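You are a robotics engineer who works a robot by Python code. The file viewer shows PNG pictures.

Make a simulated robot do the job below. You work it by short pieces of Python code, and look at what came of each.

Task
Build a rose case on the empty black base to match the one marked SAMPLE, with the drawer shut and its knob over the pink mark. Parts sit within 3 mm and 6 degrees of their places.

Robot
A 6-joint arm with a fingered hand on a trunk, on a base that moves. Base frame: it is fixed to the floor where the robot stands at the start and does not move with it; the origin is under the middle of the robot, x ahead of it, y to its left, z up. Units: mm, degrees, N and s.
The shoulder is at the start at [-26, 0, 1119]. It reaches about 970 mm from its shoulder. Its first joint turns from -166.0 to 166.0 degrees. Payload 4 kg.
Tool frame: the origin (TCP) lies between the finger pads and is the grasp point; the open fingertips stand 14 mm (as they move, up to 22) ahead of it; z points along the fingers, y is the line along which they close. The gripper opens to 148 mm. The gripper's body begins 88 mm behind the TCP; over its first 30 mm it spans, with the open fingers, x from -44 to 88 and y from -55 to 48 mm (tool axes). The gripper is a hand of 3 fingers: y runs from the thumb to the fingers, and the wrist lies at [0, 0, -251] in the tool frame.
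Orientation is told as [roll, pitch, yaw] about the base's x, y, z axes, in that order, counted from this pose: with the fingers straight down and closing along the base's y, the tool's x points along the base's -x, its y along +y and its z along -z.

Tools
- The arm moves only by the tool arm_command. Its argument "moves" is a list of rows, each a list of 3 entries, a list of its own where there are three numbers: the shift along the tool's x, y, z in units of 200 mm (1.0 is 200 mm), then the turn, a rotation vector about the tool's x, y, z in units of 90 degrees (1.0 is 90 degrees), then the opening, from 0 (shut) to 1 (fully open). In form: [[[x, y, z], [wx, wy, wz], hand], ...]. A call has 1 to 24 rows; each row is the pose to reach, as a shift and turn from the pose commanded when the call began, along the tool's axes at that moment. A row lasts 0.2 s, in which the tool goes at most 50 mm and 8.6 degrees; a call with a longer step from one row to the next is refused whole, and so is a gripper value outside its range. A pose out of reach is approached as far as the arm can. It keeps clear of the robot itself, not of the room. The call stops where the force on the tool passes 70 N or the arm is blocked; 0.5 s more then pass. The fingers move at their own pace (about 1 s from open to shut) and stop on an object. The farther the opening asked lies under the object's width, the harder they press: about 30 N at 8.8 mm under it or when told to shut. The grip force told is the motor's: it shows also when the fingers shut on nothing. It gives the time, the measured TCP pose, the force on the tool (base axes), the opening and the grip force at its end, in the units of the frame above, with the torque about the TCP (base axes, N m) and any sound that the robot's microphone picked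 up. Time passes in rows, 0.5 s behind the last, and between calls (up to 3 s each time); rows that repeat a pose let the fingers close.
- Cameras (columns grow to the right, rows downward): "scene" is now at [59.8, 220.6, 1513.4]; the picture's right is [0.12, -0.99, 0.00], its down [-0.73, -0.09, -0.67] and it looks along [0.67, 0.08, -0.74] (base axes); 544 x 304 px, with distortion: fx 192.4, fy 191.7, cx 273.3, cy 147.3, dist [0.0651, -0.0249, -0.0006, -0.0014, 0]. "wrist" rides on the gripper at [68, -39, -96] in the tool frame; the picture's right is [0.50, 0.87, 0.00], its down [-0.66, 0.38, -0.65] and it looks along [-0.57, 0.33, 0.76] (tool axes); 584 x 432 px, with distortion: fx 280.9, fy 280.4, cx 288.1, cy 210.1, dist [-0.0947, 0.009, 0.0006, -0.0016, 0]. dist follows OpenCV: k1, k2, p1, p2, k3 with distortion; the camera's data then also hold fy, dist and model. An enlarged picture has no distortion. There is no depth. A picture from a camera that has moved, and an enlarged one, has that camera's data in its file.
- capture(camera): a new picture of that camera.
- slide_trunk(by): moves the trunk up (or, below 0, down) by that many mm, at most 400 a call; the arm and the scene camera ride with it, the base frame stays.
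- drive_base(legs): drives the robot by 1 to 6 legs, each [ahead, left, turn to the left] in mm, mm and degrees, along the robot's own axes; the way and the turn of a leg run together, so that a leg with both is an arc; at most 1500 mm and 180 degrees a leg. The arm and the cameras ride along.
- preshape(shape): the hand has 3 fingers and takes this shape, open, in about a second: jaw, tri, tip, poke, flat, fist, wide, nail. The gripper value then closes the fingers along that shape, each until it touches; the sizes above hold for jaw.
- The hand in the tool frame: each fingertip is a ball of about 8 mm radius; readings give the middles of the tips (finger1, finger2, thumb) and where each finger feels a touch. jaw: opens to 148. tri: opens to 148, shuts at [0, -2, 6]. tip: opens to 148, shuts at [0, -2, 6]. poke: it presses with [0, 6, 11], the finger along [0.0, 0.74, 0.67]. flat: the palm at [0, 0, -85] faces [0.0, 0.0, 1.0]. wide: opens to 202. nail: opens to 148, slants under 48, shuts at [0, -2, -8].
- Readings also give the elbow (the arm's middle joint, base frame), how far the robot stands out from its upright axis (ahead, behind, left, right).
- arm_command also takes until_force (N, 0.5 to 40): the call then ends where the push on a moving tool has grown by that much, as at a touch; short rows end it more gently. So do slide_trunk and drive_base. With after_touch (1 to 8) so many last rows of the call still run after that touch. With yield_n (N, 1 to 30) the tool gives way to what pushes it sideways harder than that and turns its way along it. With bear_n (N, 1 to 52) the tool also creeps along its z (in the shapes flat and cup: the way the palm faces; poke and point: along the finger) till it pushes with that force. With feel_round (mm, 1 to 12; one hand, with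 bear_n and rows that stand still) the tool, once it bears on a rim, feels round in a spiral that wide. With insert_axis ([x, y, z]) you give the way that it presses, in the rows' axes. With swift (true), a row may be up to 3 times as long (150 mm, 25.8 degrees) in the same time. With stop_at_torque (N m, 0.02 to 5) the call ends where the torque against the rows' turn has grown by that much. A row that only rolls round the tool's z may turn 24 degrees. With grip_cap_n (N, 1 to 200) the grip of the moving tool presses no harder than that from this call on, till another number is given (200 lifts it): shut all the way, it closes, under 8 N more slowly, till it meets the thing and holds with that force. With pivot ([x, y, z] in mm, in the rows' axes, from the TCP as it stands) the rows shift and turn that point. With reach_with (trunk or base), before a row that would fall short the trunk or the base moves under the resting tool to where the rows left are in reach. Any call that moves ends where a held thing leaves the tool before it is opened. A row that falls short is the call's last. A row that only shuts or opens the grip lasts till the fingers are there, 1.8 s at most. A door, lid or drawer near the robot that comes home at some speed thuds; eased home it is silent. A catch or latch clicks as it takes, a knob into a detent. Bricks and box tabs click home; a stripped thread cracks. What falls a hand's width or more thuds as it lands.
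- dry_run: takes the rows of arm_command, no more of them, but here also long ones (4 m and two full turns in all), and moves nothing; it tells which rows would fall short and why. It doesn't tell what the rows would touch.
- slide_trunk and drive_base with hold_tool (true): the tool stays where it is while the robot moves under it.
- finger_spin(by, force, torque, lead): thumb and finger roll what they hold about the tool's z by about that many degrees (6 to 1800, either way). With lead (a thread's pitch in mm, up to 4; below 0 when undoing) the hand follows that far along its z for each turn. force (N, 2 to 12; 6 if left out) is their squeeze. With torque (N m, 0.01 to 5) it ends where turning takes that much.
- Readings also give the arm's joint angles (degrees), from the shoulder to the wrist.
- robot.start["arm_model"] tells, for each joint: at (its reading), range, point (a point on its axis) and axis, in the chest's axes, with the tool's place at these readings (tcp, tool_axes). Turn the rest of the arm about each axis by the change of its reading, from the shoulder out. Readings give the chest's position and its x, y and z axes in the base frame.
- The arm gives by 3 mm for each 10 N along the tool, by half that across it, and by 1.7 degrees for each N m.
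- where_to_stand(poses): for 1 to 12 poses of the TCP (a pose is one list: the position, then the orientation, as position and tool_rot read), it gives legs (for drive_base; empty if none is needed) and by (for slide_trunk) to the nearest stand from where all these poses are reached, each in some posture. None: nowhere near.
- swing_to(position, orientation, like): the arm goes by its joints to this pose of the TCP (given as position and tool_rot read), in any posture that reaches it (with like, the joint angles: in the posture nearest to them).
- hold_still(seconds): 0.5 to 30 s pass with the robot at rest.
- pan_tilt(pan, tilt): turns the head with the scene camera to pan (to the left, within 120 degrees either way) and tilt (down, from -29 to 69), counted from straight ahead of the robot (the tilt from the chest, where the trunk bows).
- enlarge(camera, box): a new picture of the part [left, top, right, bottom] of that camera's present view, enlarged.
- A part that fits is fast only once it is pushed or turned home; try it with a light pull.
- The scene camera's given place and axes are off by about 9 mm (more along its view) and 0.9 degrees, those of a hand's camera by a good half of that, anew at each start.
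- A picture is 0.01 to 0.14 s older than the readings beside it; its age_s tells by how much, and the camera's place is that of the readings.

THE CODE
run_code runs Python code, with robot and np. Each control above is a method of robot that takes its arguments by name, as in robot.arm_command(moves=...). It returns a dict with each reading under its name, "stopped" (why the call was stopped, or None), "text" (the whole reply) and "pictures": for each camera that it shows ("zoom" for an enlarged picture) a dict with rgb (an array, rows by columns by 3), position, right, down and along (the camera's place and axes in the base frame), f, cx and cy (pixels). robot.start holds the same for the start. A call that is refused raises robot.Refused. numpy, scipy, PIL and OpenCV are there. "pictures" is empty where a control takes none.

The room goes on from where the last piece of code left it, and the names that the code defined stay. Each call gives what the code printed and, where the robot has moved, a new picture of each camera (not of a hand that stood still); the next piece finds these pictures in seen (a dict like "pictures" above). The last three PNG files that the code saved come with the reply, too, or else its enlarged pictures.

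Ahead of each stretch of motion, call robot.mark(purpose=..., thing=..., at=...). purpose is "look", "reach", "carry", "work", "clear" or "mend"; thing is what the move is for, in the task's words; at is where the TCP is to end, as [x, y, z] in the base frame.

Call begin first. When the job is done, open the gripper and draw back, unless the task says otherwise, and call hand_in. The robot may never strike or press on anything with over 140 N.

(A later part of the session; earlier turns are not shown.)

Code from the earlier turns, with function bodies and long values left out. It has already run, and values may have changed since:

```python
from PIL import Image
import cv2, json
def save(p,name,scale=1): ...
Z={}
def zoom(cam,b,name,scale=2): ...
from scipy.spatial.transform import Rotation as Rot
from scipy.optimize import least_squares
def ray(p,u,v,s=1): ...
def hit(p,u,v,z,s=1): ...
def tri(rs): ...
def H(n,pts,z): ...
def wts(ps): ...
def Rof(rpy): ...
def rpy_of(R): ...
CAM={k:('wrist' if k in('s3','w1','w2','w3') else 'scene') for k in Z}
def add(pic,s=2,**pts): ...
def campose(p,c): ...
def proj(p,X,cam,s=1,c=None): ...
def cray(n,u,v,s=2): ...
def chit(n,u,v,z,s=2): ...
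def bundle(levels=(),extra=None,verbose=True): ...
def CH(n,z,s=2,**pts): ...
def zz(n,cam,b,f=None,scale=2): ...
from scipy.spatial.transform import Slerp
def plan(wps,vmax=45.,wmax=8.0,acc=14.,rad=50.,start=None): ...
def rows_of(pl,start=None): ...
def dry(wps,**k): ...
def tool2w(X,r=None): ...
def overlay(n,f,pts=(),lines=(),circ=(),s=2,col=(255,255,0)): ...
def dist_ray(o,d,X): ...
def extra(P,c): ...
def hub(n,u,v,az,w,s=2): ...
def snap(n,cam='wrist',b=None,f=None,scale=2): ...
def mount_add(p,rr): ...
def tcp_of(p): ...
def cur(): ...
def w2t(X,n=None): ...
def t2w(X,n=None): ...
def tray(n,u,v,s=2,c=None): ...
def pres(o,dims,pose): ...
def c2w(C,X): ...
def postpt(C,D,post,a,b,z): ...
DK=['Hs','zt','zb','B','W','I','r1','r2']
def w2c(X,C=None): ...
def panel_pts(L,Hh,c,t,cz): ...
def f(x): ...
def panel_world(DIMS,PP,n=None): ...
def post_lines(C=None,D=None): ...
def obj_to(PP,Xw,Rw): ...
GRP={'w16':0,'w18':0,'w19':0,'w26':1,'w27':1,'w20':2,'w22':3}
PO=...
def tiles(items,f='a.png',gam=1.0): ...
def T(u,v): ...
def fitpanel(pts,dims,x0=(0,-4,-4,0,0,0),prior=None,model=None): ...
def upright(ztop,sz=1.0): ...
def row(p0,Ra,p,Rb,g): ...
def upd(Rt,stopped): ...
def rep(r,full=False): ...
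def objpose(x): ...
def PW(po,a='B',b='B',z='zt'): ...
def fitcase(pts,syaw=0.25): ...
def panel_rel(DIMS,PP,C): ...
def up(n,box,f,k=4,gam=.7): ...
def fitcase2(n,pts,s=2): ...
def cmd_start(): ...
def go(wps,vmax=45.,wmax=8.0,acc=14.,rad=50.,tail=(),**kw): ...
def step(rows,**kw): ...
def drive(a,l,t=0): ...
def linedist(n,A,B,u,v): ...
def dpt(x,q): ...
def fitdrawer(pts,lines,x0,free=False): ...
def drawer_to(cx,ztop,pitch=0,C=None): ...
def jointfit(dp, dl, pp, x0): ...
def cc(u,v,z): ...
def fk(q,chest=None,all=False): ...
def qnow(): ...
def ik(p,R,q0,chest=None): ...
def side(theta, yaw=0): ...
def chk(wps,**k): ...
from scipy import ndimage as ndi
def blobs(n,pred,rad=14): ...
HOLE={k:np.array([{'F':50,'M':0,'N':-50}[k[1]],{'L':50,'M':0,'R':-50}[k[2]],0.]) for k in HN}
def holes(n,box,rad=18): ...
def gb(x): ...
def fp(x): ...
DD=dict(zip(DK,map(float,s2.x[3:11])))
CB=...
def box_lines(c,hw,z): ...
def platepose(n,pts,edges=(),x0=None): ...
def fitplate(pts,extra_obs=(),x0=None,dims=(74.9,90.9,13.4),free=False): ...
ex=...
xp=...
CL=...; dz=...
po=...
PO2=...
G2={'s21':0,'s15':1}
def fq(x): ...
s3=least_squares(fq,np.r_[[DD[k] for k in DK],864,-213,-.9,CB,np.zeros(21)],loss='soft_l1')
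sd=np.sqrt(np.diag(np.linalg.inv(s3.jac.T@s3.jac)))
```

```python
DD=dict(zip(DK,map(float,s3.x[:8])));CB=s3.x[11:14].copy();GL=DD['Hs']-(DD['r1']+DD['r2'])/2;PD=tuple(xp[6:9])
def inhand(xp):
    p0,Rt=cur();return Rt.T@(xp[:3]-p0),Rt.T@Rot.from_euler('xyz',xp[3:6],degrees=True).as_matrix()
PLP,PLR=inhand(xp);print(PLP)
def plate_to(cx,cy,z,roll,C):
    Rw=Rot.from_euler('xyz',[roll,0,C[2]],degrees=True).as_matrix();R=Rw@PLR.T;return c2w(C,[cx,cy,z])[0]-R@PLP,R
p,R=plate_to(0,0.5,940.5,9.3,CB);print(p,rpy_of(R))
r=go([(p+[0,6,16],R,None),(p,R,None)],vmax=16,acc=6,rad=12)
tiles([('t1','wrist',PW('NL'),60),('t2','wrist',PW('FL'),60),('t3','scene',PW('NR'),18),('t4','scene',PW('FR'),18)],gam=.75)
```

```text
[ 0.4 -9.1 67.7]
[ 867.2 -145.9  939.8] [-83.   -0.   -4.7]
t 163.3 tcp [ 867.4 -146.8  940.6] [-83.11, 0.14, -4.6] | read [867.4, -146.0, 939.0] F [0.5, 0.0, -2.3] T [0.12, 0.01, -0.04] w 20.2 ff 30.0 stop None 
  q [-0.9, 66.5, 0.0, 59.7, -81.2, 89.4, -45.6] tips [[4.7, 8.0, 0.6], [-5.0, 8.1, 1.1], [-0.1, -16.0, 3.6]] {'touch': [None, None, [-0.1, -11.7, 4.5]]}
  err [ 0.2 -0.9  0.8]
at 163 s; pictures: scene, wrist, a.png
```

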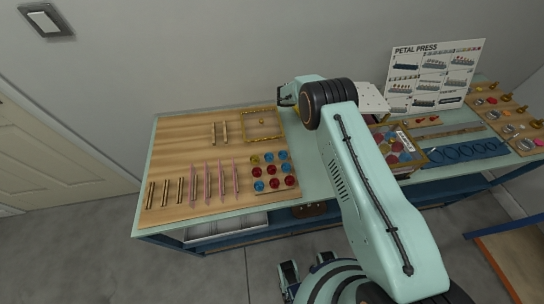

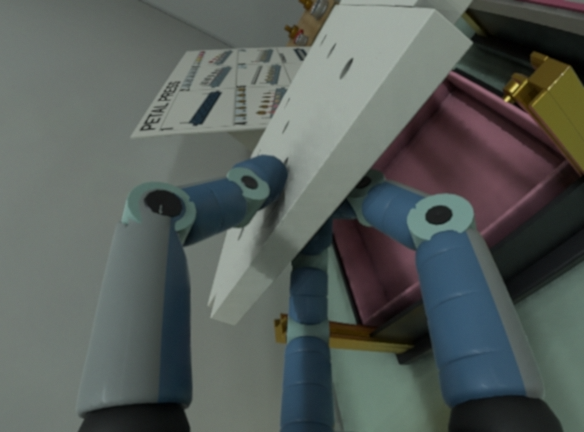

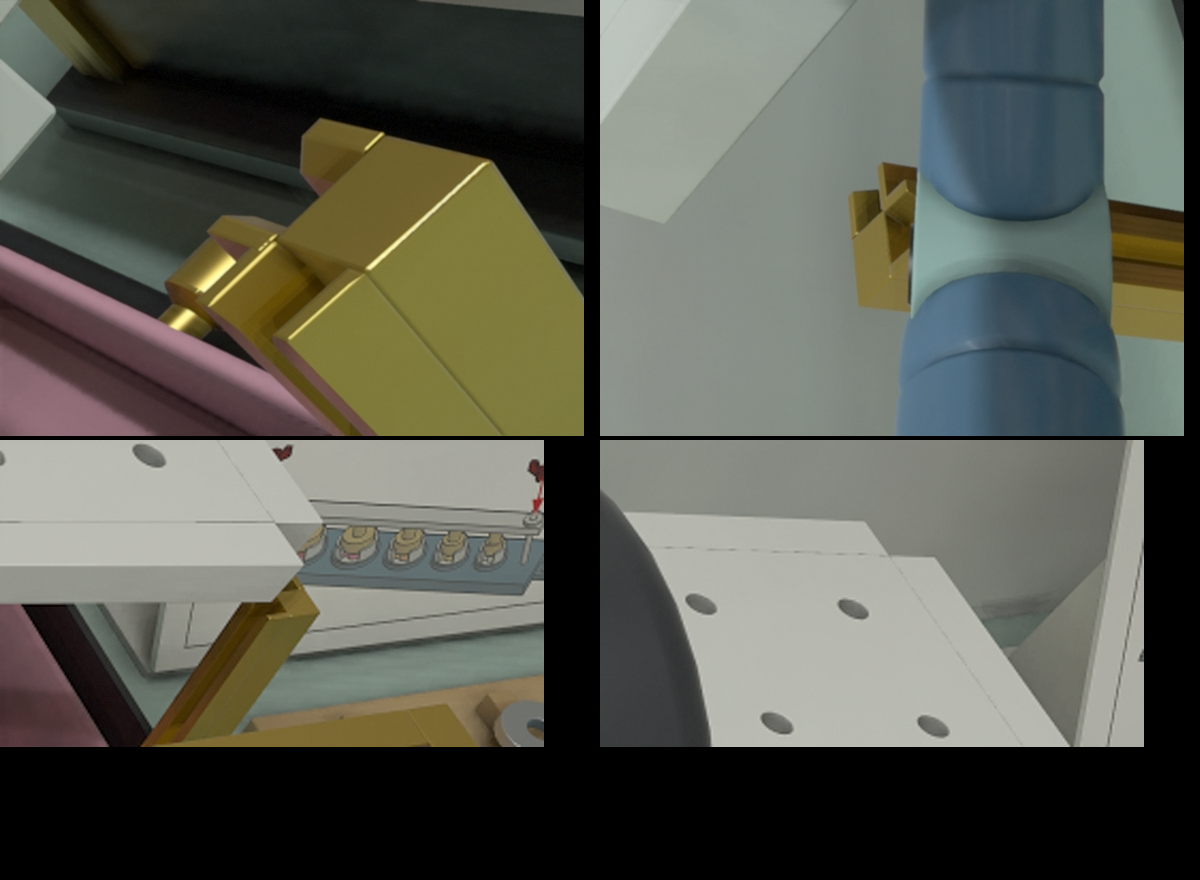

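```python
def plate_now():
    p0,Rt=cur();return p0+Rt@PLP,Rt@PLR
def notches(C,X=None,R=None):
    if X is None: X,R=plate_now()
    return w2c(np.array([[sx*PD[0],sy*PD[0],-PD[2]] for sy in (-1,1) for sx in (-1,1)])@R.T+X,C)
CL,dz=fitcase({('NL','0','0','zt'):(493,162),('NL','B','0','zt'):(367,272),('NL','W','0','zt'):(288,343),('NL','0','W','zt'):(321,119),('NL','0','B','zt'):(386,133),('FL','0','0','zt'):(859,306),('FL','0','W','zt'):(850,193)},syaw=.2)
X,R=plate_now()
for q,uv in [((-PD[0],PD[1],-PD[2]),(55,111)),((PD[0],PD[1],-PD[2]),(665,224))]: n,u,v=T(*uv);print('plate resid',proj(Z[n],X+R@q,'wrist',2)[0]-[u,v])
print('wrist: notches\n',notches(CL),DD['zt']+dz)
sc={(-2,-1,0):(303,566),(-2,-1,1):(280,601),(-1,-1,0):(276,523),(-1,-2,0):(326,526),'hNR':(149,455),(2,-1,0):(864,521),(1,-1,0):(889,556),(1,-2,0):(936,558),'hFR':(853,609),'hFM':(701,604),'hMR':(933,726),'hMM':(777,723)}
def PX(k):
    if isinstance(k,str): return HOLE[k]
    m={1:PD[0],2:PD[1]};return np.array([np.sign(k[0])*m[abs(k[0])],np.sign(k[1])*m[abs(k[1])],-k[2]*PD[2]])
for k,uv in sc.items(): W_=X+R@PX(k);print(k,(chit(*T(*uv),W_[2])-W_)[:2],end='; ')
print()
for k,uv in {('NR','0','0','zt'):(319,611),('NR','0','W','zt'):(277,621)}.items(): print(k,(chit(*T(*uv),DD['zt']+dz)-postpt(CL,DD,*k))[:2])
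```

```text
case off [0.7, -0.44, 0.73, -0.07] rms 1.45
plate resid [7.9 0.9]
plate resid [ 0.1 -3.1]
wrist: notches
 [[-75.2 -71.9 916.3]
 [ 74.6 -71.5 915.8]
 [-75.5  75.9 940.2]
 [ 74.3  76.3 939.7]] 908.6816498192028
(-2, -1, 0) [-2.2  1. ]; (-2, -1, 1) [-1.9 -2.1]; (-1, -1, 0) [-2.   0.2]; (-1, -2, 0) [-3.1  0.4]; hNR [-1.3  0.6]; (2, -1, 0) [-1.   0.8]; (1, -1, 0) [-1.7  0.7]; (1, -2, 0) [-1.9  0.2]; hFR [-1.6  0.8]; hFM [-1.5  0.6]; hMR [-1.3  0.6]; hMM [-1.4  0.5]; 
('NR', '0', '0', 'zt') [-0.8  0.4]
('NR', '0', 'W', 'zt') [-2.4 -1.1]
at 163 s; pictures: none, as the robot has not moved
```

```python
r=step([([0.5,0,-2],None),([0.6,0,-6],None),([0.6,0,-10],None),([0.6,-0.6,-14],None),([0.6,-1.3,-19],None),([0.6,-2.0,-24],None),([0.6,-2.0,-28],None)],until_force=2)
tiles([('t1','wrist',[505,62],78),('t2','wrist',PW('FL'),60),('t3','scene',PW('NR'),18),('t4','scene',PW('FR'),18)],gam=.75)
```

```text
t 165.2 tcp [ 868.2 -148.7  919.3] [-83.06, 0.08, -4.62] | read [867.3, -148.4, 919.8] F [-0.4, 0.3, -1.5] T [0.12, -0.02, -0.01] w 20.2 ff 29.8 stop stopped in row 7: the force on the tool changed by as much as was asked; the commanded pose now lies on the row's line, as far along as the tool got 
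  q [-0.8, 69.3, 0.0, 57.5, -81.3, 89.2, -45.1] tips [[4.7, 8.0, 0.6], [-5.0, 8.1, 1.1], [-0.1, -16.0, 3.6]] {'touch': [None, None, [0.1, -10.7, 3.6]]}
at 165 s; pictures: scene, wrist, a.png
```

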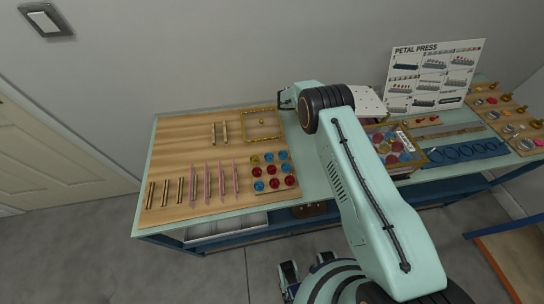

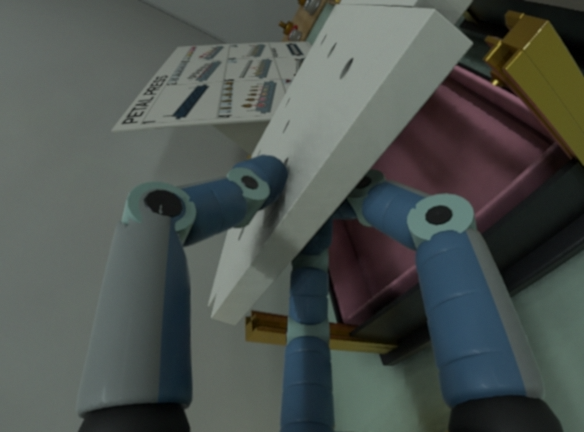

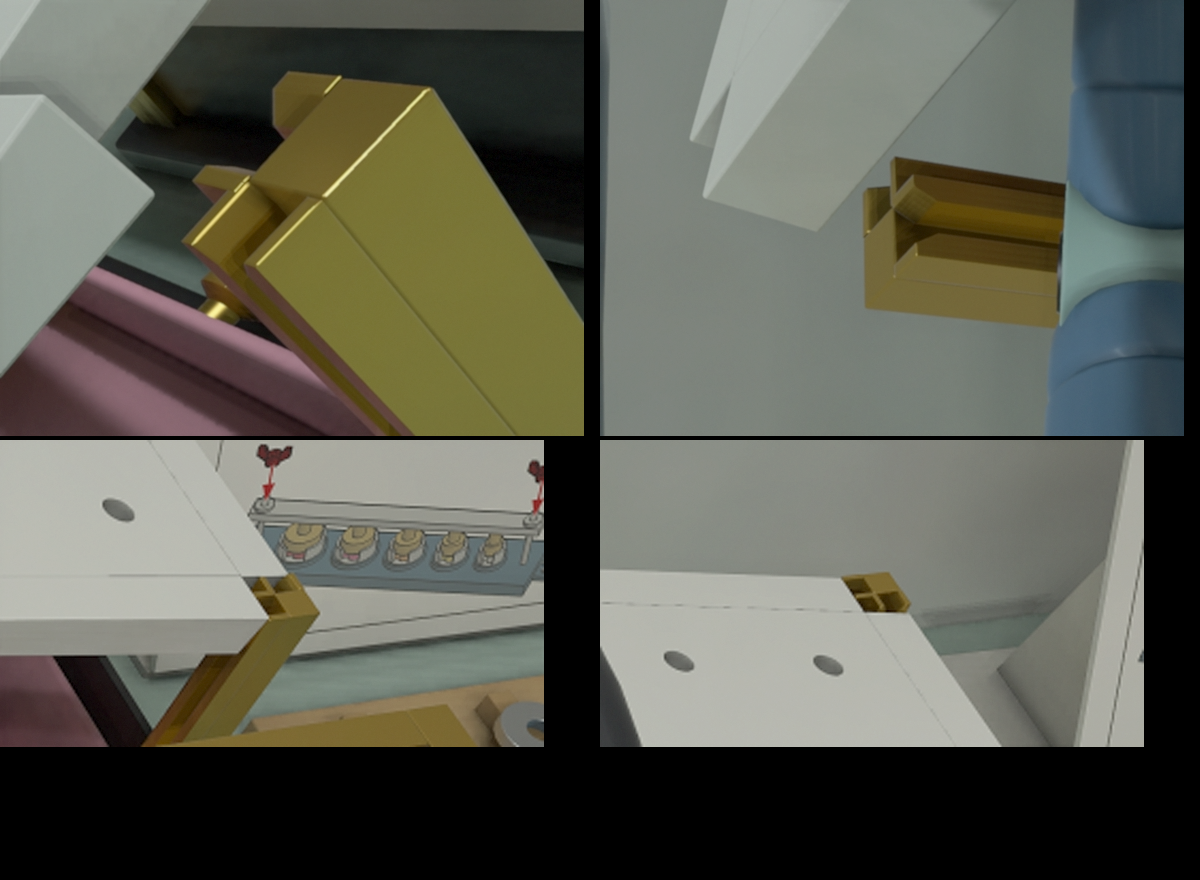

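```python
CL,dz=fitcase({('NL','0','0','zt'):(431,88),('NL','B','0','zt'):(324,197),('NL','W','0','zt'):(256,268),('NL','0','W','zt'):(286,71),('NL','0','B','zt'):(342,76),('NL','W','I','zt'):(183,241),('FL','0','0','zt'):(865,307),('FL','0','W','zt'):(863,192),('FL','W','I','zt'):(891,158)},syaw=.2)
X,R=plate_now()
for k,uv in {(-1,2,1):(156,192),(-1,2,0):(44,94),(1,2,1):(818,232),(1,2,0):(702,197)}.items(): n,u,v=T(*uv);print('plate resid',proj(Z[n],X+R@PX(k),'wrist',2)[0]-[u,v])
print(notches(CL),DD['zt']+dz)
```

```text
case off [0.77, -0.62, 0.3, -0.18] rms 3.91
plate resid [0.8 4.4]
plate resid [ 1.6 -0.5]
plate resid [-4.8 -2.2]
plate resid [-4.7 -0.9]
[[-74.2 -73.7 894.8]
 [ 75.5 -73.1 894.4]
 [-74.8  74.1 918.8]
 [ 74.9  74.8 918.5]] 908.2501902423711
at 165 s; pictures: none, as the robot has not moved
```

```python
r=step([([0,0.7,-z],None) for z in np.linspace(2,57,14)],until_force=3)
snap('w41','wrist',None,'a.png');snap('s23','scene',[325,85,395,145],'b.png');
```

```text
t 168.2 tcp [ 868.7 -147.9  878. ] [-83.21, 0.11, -4.66] | read [869.1, -148.0, 878.6] F [-1.1, 0.0, -2.1] T [0.11, -0.03, 0.01] w 20.2 ff 30.0 stop stopped in row 12: the force on the tool changed by as much as was asked; the commanded pose now lies on the row's line, as far along as the tool got 
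  q [-0.8, 75.1, 0.0, 52.2, -81.2, 89.2, -44.5] tips [[4.7, 8.0, 0.6], [-5.0, 8.1, 1.1], [-0.1, -16.0, 3.6]] {'touch': [None, None, [0.0, -12.2, 4.1]]}
at 168 s; pictures: scene, wrist, a.png, b.png
```

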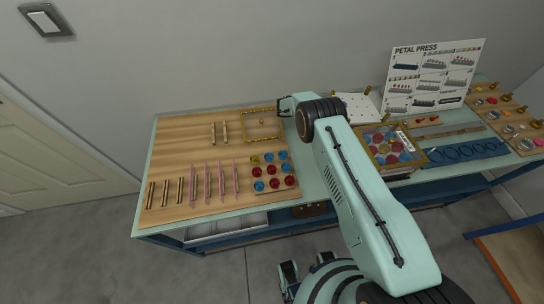

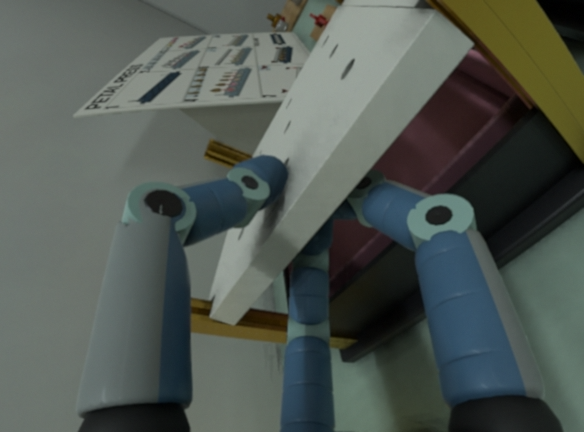

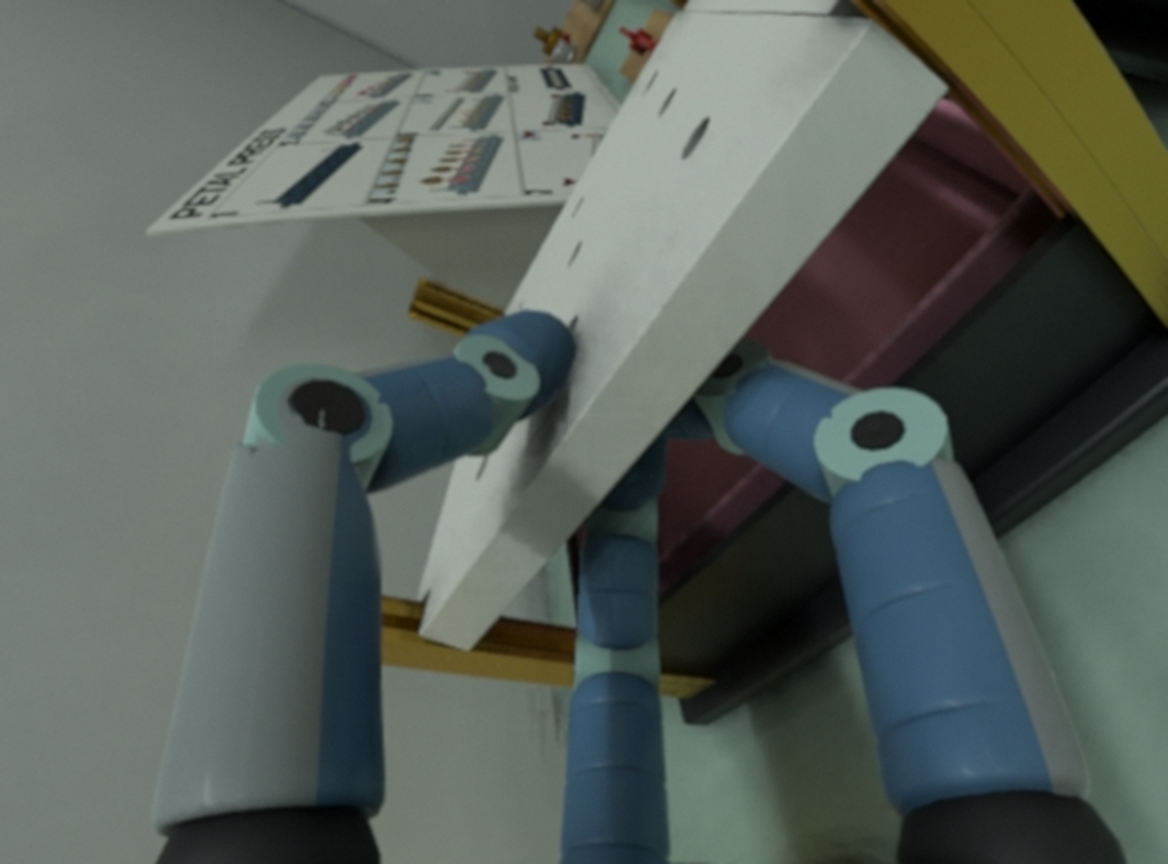

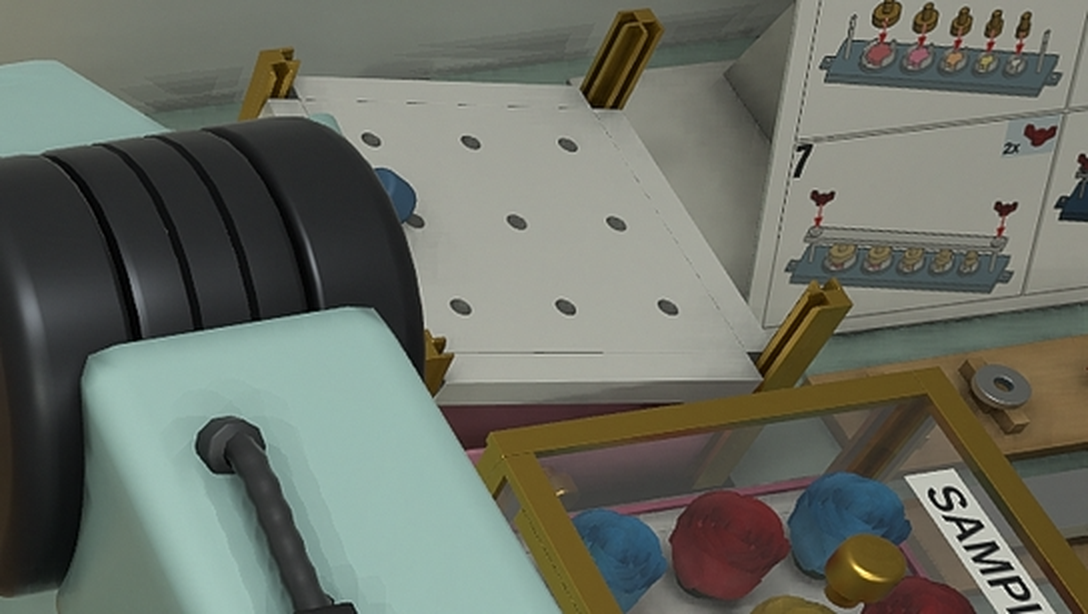

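```python
r=step([([-0.8,0,-z],None) for z in (1,4,7,10,13,15.5,17.5)],until_force=4)
snap('w42','wrist',None,'a.png');
```

```text
t 170.2 tcp [ 867.4 -145.9  862.5] [-83.2, 0.0, -4.61] | read [866.7, -147.3, 862.8] F [-0.8, 0.5, 0.7] T [0.06, -0.03, 0.02] w 20.0 ff 29.5 stop stopped in row 7: the force on the tool changed by as much as was asked; the commanded pose now lies on the row's line, as far along as the tool got 
  q [-0.9, 77.3, 0.0, 50.3, -81.3, 89.2, -44.2] tips [[4.7, 8.0, 0.6], [-5.0, 8.1, 1.1], [-0.1, -16.0, 3.6]] {'touch': [None, [-26.8, 27.6, -16.4], [0.3, -10.4, 3.9]]}
at 170 s; pictures: scene, wrist, a.png
```

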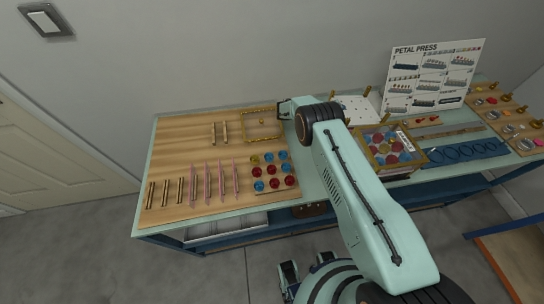

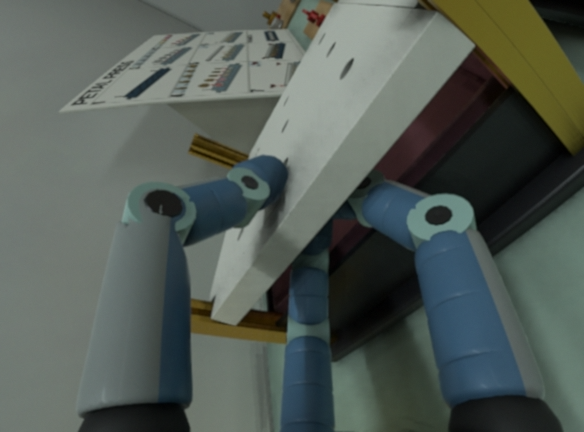

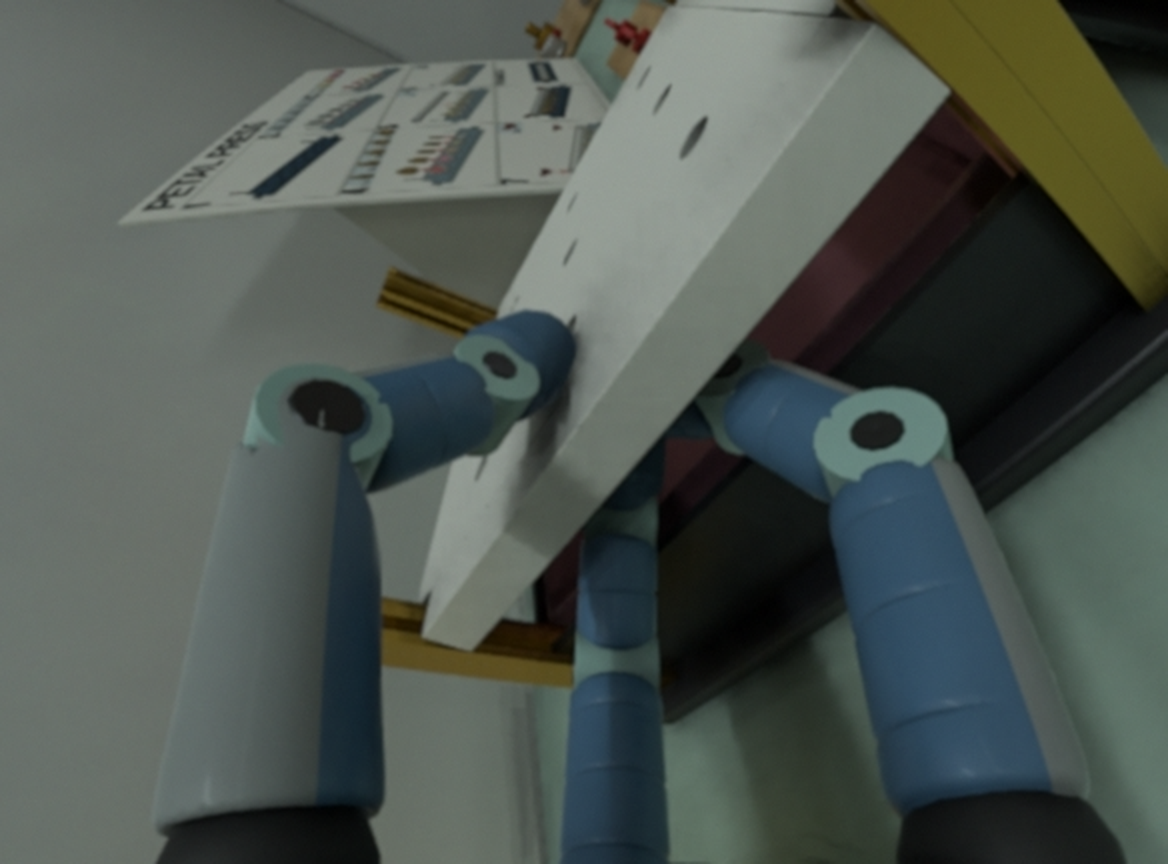

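```python
robot.mark(purpose='clear',thing='white rose plate',at=[868,-95,845])
CL,dz=CB+[0.7,-0.3,-0.1],0
tip=np.array([0,12.7,6.]);t0=w2c(t2w(tip),CL)[0];print(t0)
yaw=-4.0
def tp(y,z,th): R=side(th,yaw);return (c2w(CL,[t0[0],y,z])[0]-R@tip,R)
p0=cur()[0]
r=step([([0,0,1.5],26),([0,0,2.8],33),([0,0,2.8],33)])
wps=[tp(76,849.8,9)+(None,),tp(86,847.2,11)+(None,),tp(92,844.7,12)+(None,),tp(95.6,840,12)+(None,),tp(96.6,835,12)+(None,),tp(97.2,830.5,12)+(None,),tp(118,832,13)+(None,)]
r=go(wps,vmax=4,wmax=1.5,acc=3,rad=2,until_force=6)
snap('w43','wrist',None,'a.png');
```

```text
[  2.8  64.5 849.2]
t 171.3 tcp [ 867.8 -145.6  865.7] [-83.24, 0.08, -4.62] | read [867.7, -146.4, 866.0] F [-0.8, 0.3, 0.7] T [0.04, -0.04, 0.05] w 33.9 ff 0.2 stop None 
  q [-0.9, 76.9, 0.0, 50.8, -81.3, 89.2, -44.2] tips [[18.8, 13.0, 4.8], [-19.0, 11.9, 5.4], [0.2, -24.3, 4.3]] {'touch': [None, [-37.1, 31.1, -15.8], None]}
t 175.2 tcp [868.3 -95.7 846.9] [-76.83, 0.29, -4.08] | read [868.2, -95.7, 844.4] F [0.8, -0.5, 0.3] T [0.0, 0.0, -0.01] w 32.4 ff 0.0 stop None 
  q [-4.8, 76.0, 0.0, 51.2, -74.8, 87.5, -44.3] tips [[20.6, 11.9, 5.8], [-21.3, 13.0, 5.7], [0.0, -24.3, 5.9]] {}
  err [-0.9 -1.8  1.1]
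at 175 s; pictures: scene, wrist, a.png
```

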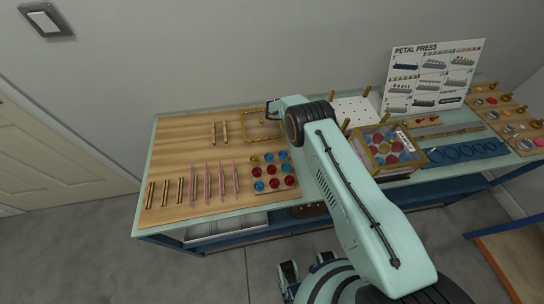

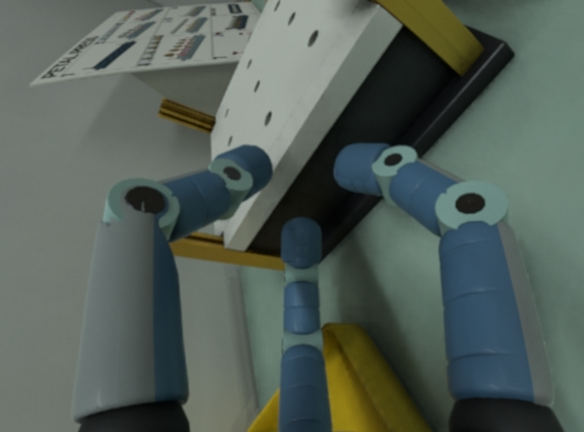

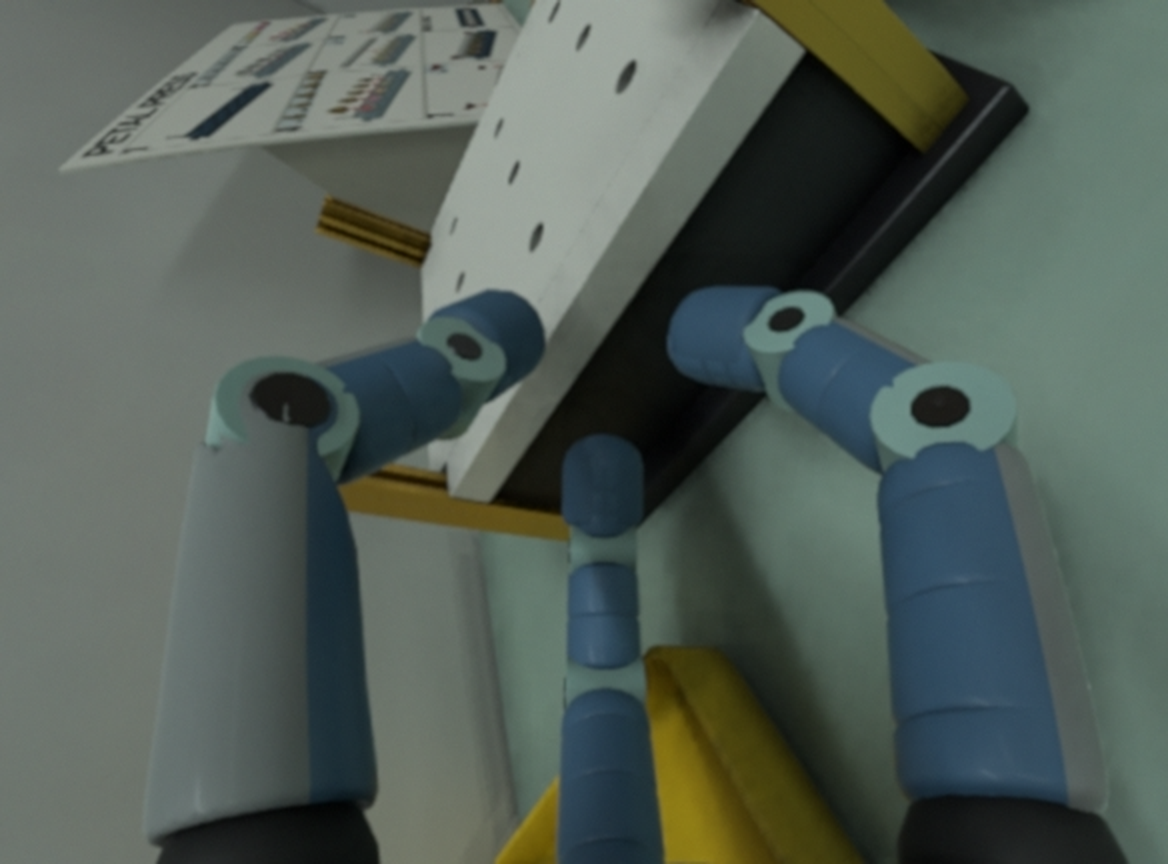

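```python
xp=platepose('w43',dict(hNL=(626,76),hNM=(584,37),hML=(536.5,236),hMM=(514.5,171),hMR=(498,128),hFM=(460,281),hFR=(453,226)),[((-74.9,90.4,0),(756,9)),((-74.9,90.4,13.6),(805,49)),((74.9,90.4,0),(447,495)),((74.9,90.4,13.6),(492,501))],[861,-214,850,0,0,-2])
snap('s24','scene',[238,140,308,200],'a.png')
ims=[]
for n,bx in (('w3',(70,60,400,300)),):
    up(n,bx,'b.png',k=3,gam=.65)
```

```text
plate [860.74, -214.48, 852.74, 0.1, -0.02, -2.19] rms 1.14
at 175 s; pictures: a.png, b.png
```

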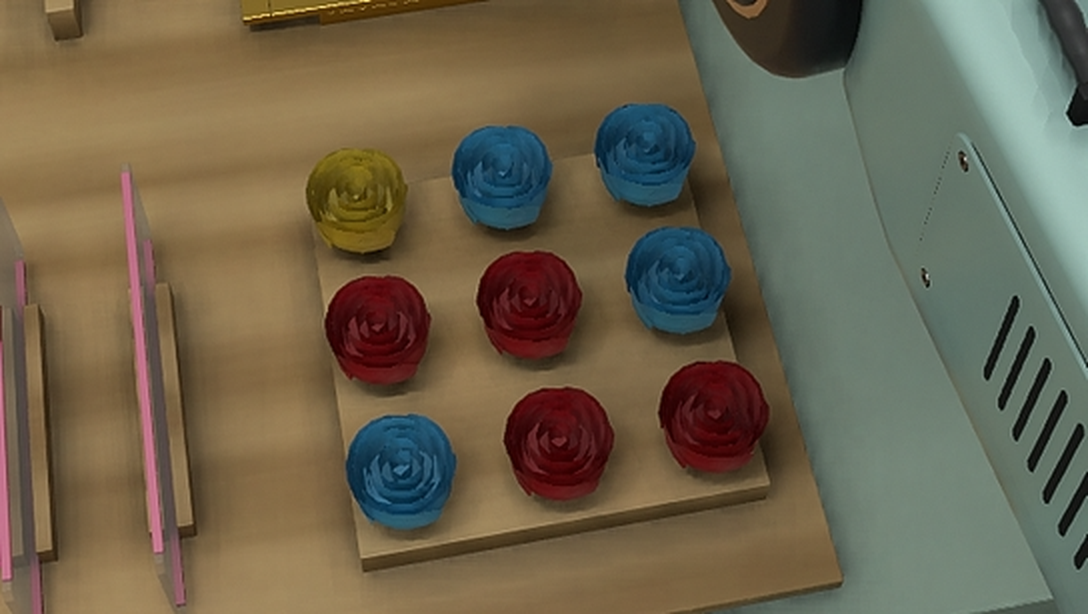

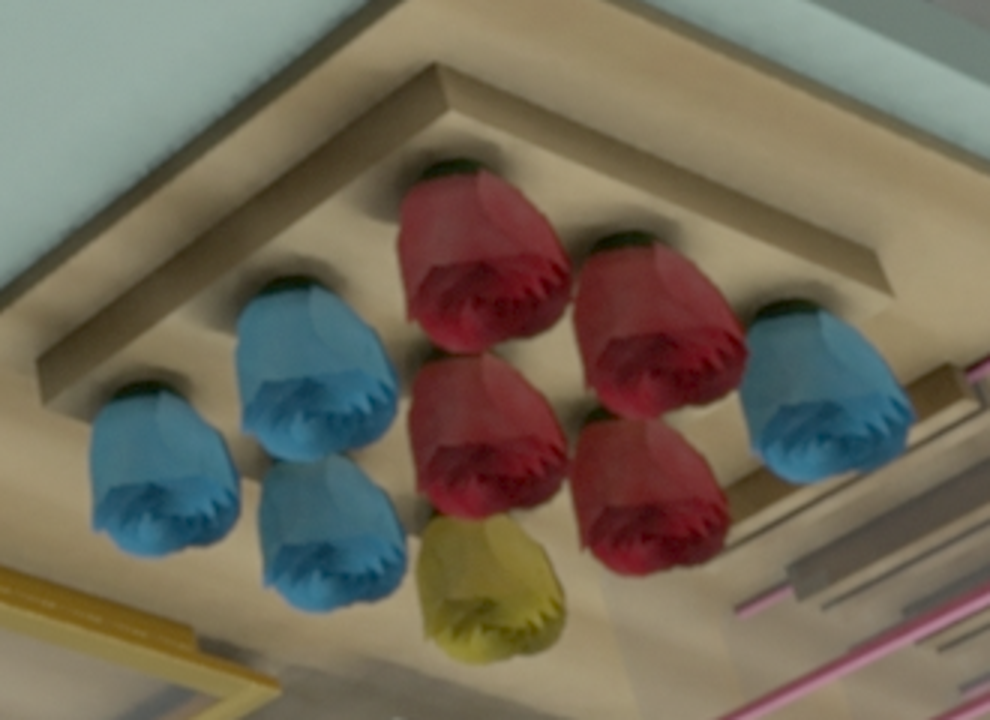

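```python
PLATE=xp.copy()
RS=dict(FL=(360,193),FM=(502,171),FR=(647,148),ML=(377,326),MM=(531,299),MR=(681,272),NL=(401,469),NM=(559,440),NR=(716,411))
cv=lambda u,v:((70+u/3)*2,(60+v/3)*2)
for k,uv in dict(NR=(487,303),NL=(830,440),FL=(495,622),FR=(165,517),MM=(490,478)).items(): print(k,tri([cray('s24',*RS[k]),cray('w3',*cv(*uv))]))
print('block top',tri([cray('s24',362,558),cray('w3',*cv(893,296))]),tri([cray('s24',767,486),cray('w3',*cv(449,106))]),'bottom',tri([cray('s24',766,498),cray('w3',*cv(437,64))]))
X=tri([cray('s24',*RS['NR']),cray('w3',*cv(487,303))])[0]
def axis_rel(n,u,v,X):
    o,d=cray(n,u,v);nn=np.cross(d,[0,0,1.]);nn/=np.linalg.norm(nn);h=d[:2]/np.linalg.norm(d[:2]);t=((X-o)[:2]@h)/np.linalg.norm(d[:2]);return round(float((o-X)@nn),1),round(float(o[2]+t*d[2]),1)
for uv in [(408,322),(398,255),(403,205),(418,180),(424,168),(478,163),(495,173),(535,210),(562,255),(572,285)]: print(uv,axis_rel('w3',*cv(*uv),X),end='; ')
print();print([axis_rel('s24',u,v,X) for u,v in [(659,407),(770,415)]])
```

```text
NR (array([602.3, 149.4, 834.8]), [0.8, 0.8])
NL (array([603.7, 262. , 835. ]), [1.5, 1.5])
FL (array([715.3, 259.2, 834.1]), [0.1, 0.1])
FR (array([713.9, 147.7, 834.6]), [1.0, 1.0])
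MM (array([659. , 204.6, 834.6]), [1.0, 1.0])
block top (array([586.1, 280.9, 800.5]), [0.2, 0.2]) (array([583.8, 132.2, 799.7]), [0.0, 0.0]) bottom (array([583.2, 131.5, 788.6]), [0.2, 0.2])
(408, 322) (18.6, 836.2); (398, 255) (16.6, 819.1); (403, 205) (12.4, 806.4); (418, 180) (7.5, 800.6); (424, 168) (5.4, 797.8); (478, 163) (-6.7, 799.7); (495, 173) (-9.7, 803.3); (535, 210) (-15.6, 815.2); (562, 255) (-18.0, 827.8); (572, 285) (-18.0, 835.6); 
[(-20.1, 828.9), (18.7, 841.5)]
at 175 s; pictures: none, as the robot has not moved
```

```python
RK=np.array([659.,204.6,-0.7])
def kitpos(k,z=836.5): return c2w(RK,[{'F':56,'M':0,'N':-56}[k[0]],{'L':56,'M':0,'R':-56}[k[1]],z])[0]
p=cur()[0];tgt=kitpos('FR',885)+[5,288,0]
robot.mark(purpose='reach',thing='blue rose 1',at=kitpos('FR',832).round().tolist())
wp=[(p+[0,35,50],side(24,-4),None),([800,200,950],side(60,-10),None),(tgt+[0,0,15],Rof([0,0,-15]),47)]
if chk(wp):
    r=go(wp,rad=40)
    if not r['stopped']: r=drive(-4,-288)
snap('w44','wrist',None,'a.png');
```

```text
16 rows; min [-36.3  40.7  54.4 -72.9  50.2 -46.7] max [ -5.3  72.6  82.7  -6.1  86.1 -34.9] end [-36.3  40.9  82.7  -6.1  50.2 -34.9] err 0.0 maxstep [2.6 5.8 4.4 6.1 4.7 2.1]
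t 178.7 tcp [721.8 435.3 902.4] [-0.06, -0.07, -15.45] | read [722.4, 434.3, 900.9] F [-0.3, -0.6, 0.3] T [0.02, -0.03, 0.0] w 45.3 ff 0.1 stop None 
  q [-36.2, 41.0, 0.0, 82.4, -6.3, 50.4, -34.6] tips [[27.4, 16.9, 6.4], [-26.4, 16.0, 6.2], [-0.2, -31.4, 6.7]] {}
  err [ 2.5 -0.6  2.4]
t 181.9 tcp [720.2 141.7 902.6] [-0.04, -0.19, -15.57] | read [720.4, 143.2, 901.9] F [-0.6, -0.5, -0.8] T [-0.01, -0.03, -0.03] w 45.3 ff 0.1 stop None 
  q [-36.1, 41.0, 0.0, 82.4, -6.2, 50.4, -34.7] tips [[27.4, 16.9, 6.4], [-26.4, 16.0, 6.2], [-0.2, -31.4, 6.7]] {}
[265.1, -199.9, -0.2] [209.6, -200.1, 1123.0] [0.9904, -0.0024, -0.1382]
at 182 s; pictures: scene, wrist, a.png
```

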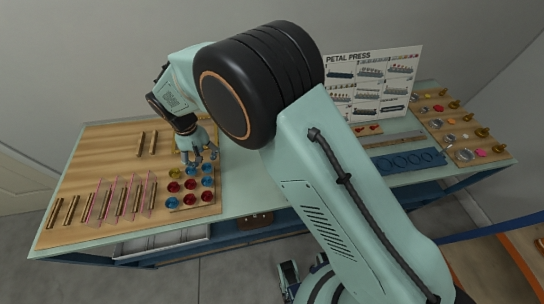

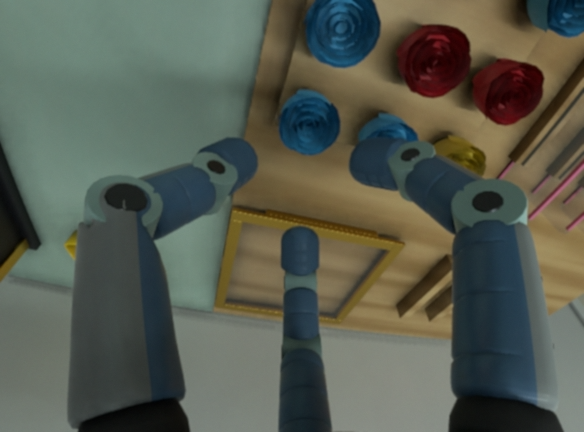

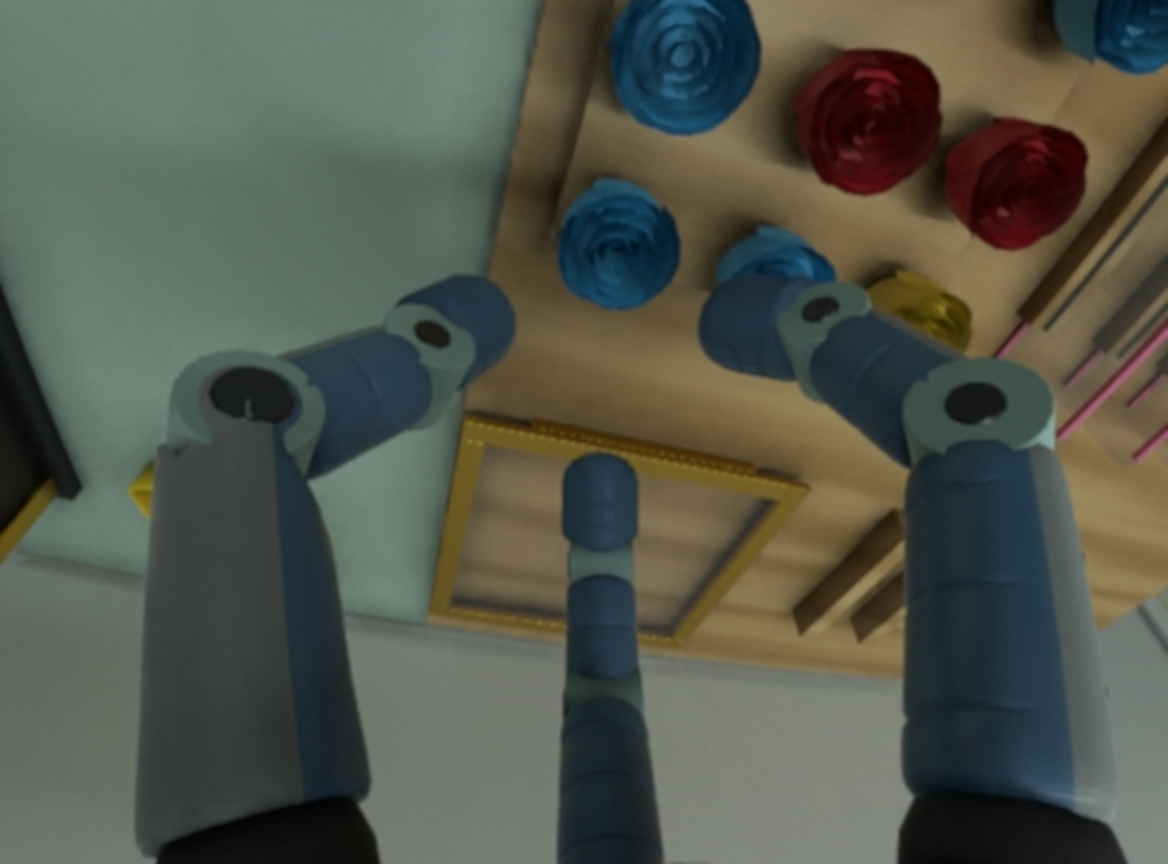

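```python
for z in (834,836,838,840): print(z,[chit('w44',*uv,z)[:2] for uv in [(620,251),(683,55),(869,124),(1030,191)]])
PROF=np.array([(0,6),(3,9.7),(6.4,12.4),(15,15.6),(19,16.6),(28,18),(34.5,18.2)],float)
HUE=dict(B=(95,112,110),R=(-12,8,120),Y=(20,32,165))
def rosemask(n,col):
    hsv=cv2.cvtColor(np.asarray(Z[n]['rgb'],np.uint8),cv2.COLOR_RGB2HSV).astype(int);h=hsv[...,0];h=np.where(h>150,h-180,h);a,b,s=HUE[col]
    return ndi.binary_fill_holes(ndi.binary_opening((h>=a)&(h<=b)&(hsv[...,1]>=s),iterations=2))
def rose_outline(n,X,ax=(0,0,1.)):
    ax=np.array(ax)/np.linalg.norm(ax);e1=np.cross(ax,[0,1,0]);e1/=np.linalg.norm(e1);e2=np.cross(ax,e1);t=np.linspace(0,2*np.pi,48,endpoint=False)
    P=np.concatenate([X+ax*h+r*(np.outer(np.cos(t),e1)+np.outer(np.sin(t),e2)) for h,r in PROF])
    return cv2.convexHull(proj(Z[n],P,CAM[n]).astype(np.float32))
def fitrose(X0,col,n='r',f='a.png',sz=.7):
    base=robot.capture(camera='wrist')['pictures']['wrist'];c=proj(base,X0+[0,0,26],'wrist')[0];hw=75;hh=hw*432/584
    u=float(np.clip(c[0],hw,584-hw));v=float(np.clip(c[1],hh,432-hh));snap(n,'wrist',[u-hw,v-hh,u+hw,v+hh])
    m=rosemask(n,col);cs,_=cv2.findContours(m.astype(np.uint8),cv2.RETR_EXTERNAL,cv2.CHAIN_APPROX_NONE);pts=np.concatenate([c[:,0] for c in cs])[::3].astype(float)
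    pts=pts[(pts[:,0]>1)&(pts[:,1]>1)&(pts[:,0]<m.shape[1]-2)&(pts[:,1]<m.shape[0]-2)];X=X0.copy()
    for tol in (35,16,9):
        Hh=rose_outline(n,X);d=np.array([cv2.pointPolygonTest(Hh,tuple(q),True) for q in pts]);sel=pts[np.abs(d)<tol]
        def g(x):
            Hh=rose_outline(n,X0+x);return np.r_[np.array([cv2.pointPolygonTest(Hh,tuple(q),True) for q in sel])/3*np.sqrt(25/len(sel)),x[2]/sz]
        s=least_squares(g,X-X0+1e-3,diff_step=None,x_scale=1,loss='soft_l1',f_scale=.4,jac=lambda x:np.array([(g(x+e)-g(x-e))/.4 for e in np.eye(3)*.2]).T);X=X0+s.x
    im=np.asarray(Z[n]['rgb'],np.uint8).copy();cv2.polylines(im,[rose_outline(n,X).astype(np.int32)],True,(255,255,0),1)
    for q in sel: im[int(q[1]),int(q[0])]=(0,255,0)
    if f: Image.fromarray(im).save(f)
    print('rose',X,'off',X-X0,'n',len(sel),'rms',round(float(np.sqrt(np.mean(s.fun[:-1]**2)*len(sel)/25)*3),1));return X
Xr=fitrose(kitpos('FR',800.5),'B');fitrose(kitpos('MM',800.5),'R',f='b.png');fitrose(kitpos('MR',800.5),'B',f='c.png');
```

```text
834 [array([713.1, 147.2]), array([657.3, 146.9]), array([658.2, 202.5]), array([658.8, 262.1])]
836 [array([712.3, 146.9]), array([657.1, 146.6]), array([658.1, 201.4]), array([658.7, 260.3])]
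838 [array([711.5, 146.5]), array([656.9, 146.2]), array([657.9, 200.3]), array([658.5, 258.5])]
840 [array([710.6, 146.1]), array([656.8, 145.8]), array([657.7, 199.3]), array([658.3, 256.7])]
rose [711.3 145.9 807.3] off [-3.  -2.   6.8] n 235 rms 2.5
rose [657.8 200.6 807.5] off [-1.2 -4.   7. ] n 255 rms 2.7
rose [657.5 146.6 806.6] off [-0.9 -2.   6.1] n 230 rms 2.4
at 182 s; pictures: a.png, b.png, c.png
```

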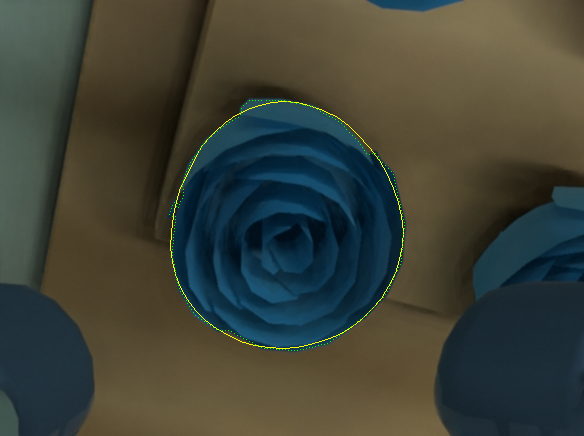

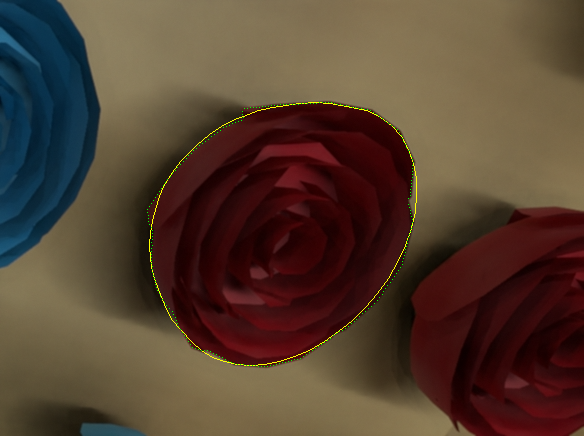

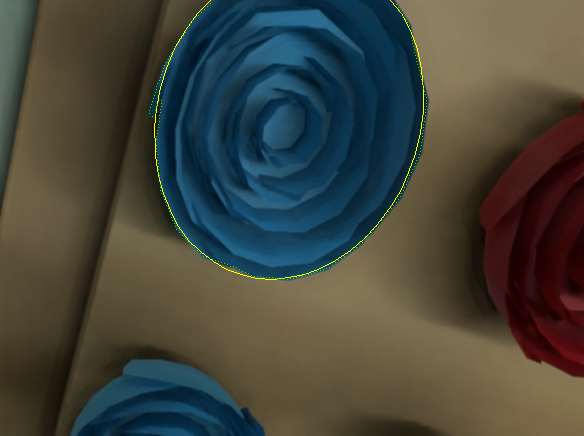

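```python
PROF=PROF*1.037
A=fitrose(kitpos('FR',800.5),'B',f=None,sz=.3);Bm=fitrose(kitpos('MM',800.5),'R',f=None,sz=.3);Cm=fitrose(kitpos('MR',800.5),'B',f=None,sz=.3)
def pickrose(X,psi,cap=10):
    R=Rof([0,0,psi]);pg=np.array([X[0],X[1],X[2]+31.5])
    return go([(pg+[0,0,24],R,47),(pg,R,47)],vmax=16,acc=8,rad=8,tail=[0],grip_cap_n=cap)
r=pickrose(A,-15)
snap('w45','wrist',[200,80,410,235],'a.png',1);
```

```text
rose [713.7 147.  800.5] off [-0.6 -1.   0. ] n 237 rms 2.5
rose [658.3 203.7 800.5] off [-0.7 -0.9  0. ] n 256 rms 2.8
rose [657.8 147.6 800.4] off [-0.5 -1.  -0.1] n 230 rms 2.4
t 184.7 tcp [714.8 144.9 833.6] [-0.08, -0.14, -15.68] | read [714.4, 146.6, 832.7] F [-1.0, -0.2, 1.0] T [0.01, 0.01, -0.01] w 29.9 ff 9.7 stop None 
  q [-36.2, 47.3, 0.0, 83.1, -6.9, 43.4, -33.4] tips [[19.6, 11.9, 5.7], [-19.8, 10.5, 6.3], [-0.5, -21.8, 5.9]] {'touch': [[14.7, 8.2, 7.0], [-14.6, 9.4, 5.5], [-0.4, -17.6, 6.5]]}
  err [ 1.1 -2.   1.6]
at 185 s; pictures: scene, wrist, a.png
```

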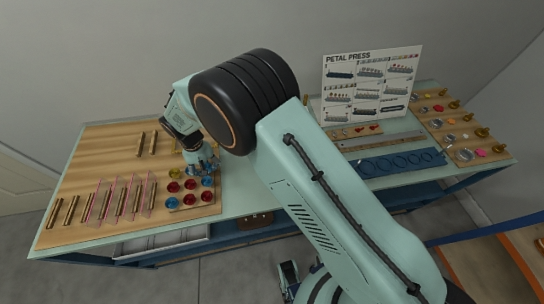

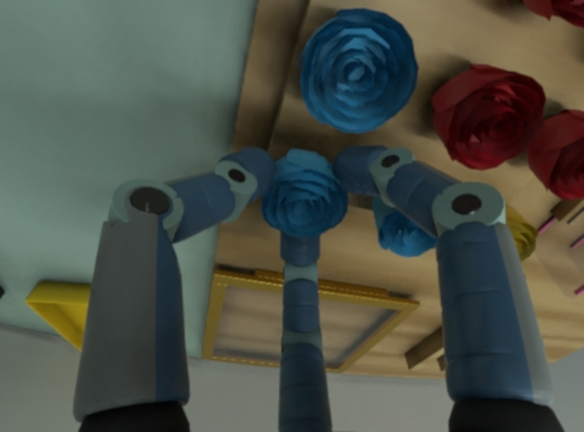

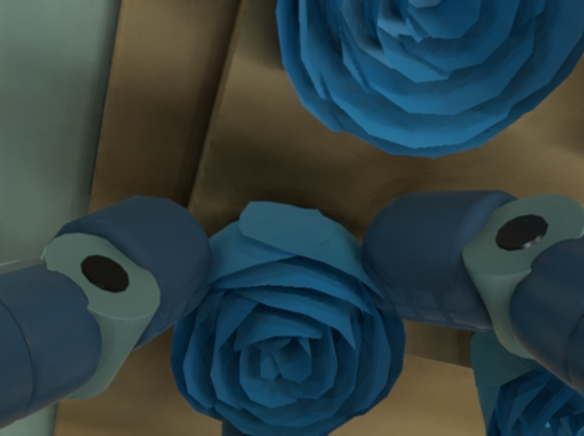

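```python
PC=np.array([PLATE[0],PLATE[1],PLATE[5]]);ZP=851.8
def holepos(k,z=None): return c2w(PC,HOLE['h'+k]+[0,0,ZP if z is None else z])[0]
def carryrose(k,psi,name):
    p=cur()[0];h=holepos(k)
    robot.mark(purpose='carry',thing=name,at=(h+[0,0,33]).round().tolist())
    wp=[(p+[0,0,70],None,None),([0.5*(p[0]+h[0])+20,-20,955],None,None),([h[0]-0.1*(h[0]-800),h[1]+12,955],Rof([0,0,psi]),None),(h+[0,0,56],None,None)]
    R0_=cur()[1];wp[1]=(wp[1][0],Slerp([0,1],Rot.from_matrix([R0_,Rof([0,0,psi])]))([.5]).as_matrix()[0],None)
    return go(wp,rad=32)
r=carryrose('FR',-15,'blue rose 1')
snap('w46','wrist',None,'a.png');tiles([('t1','scene',holepos('FR')+[0,0,20],22),('t2','wrist',t2w([0,0,0])[0],60)],'b.png',gam=.7)
```

```text
t 188.2 tcp [ 905.8 -268.6  907.9] [-0.02, 0.08, -15.06] | read [905.6, -268.3, 907.3] F [0.4, -0.1, 1.1] T [0.0, 0.0, 0.0] w 29.8 ff 9.6 stop None 
  q [5.8, 52.0, 0.0, 55.9, 1.0, 64.3, -81.2] tips [[19.6, 11.9, 5.7], [-19.8, 10.5, 6.3], [-0.5, -21.8, 5.9]] {'touch': [[15.0, 8.7, 5.9], [-15.7, 8.9, 6.3], [0.5, -16.4, 5.8]]}
  err [-3.  -2.2  0.1]
at 188 s; pictures: scene, wrist, a.png, b.png
```

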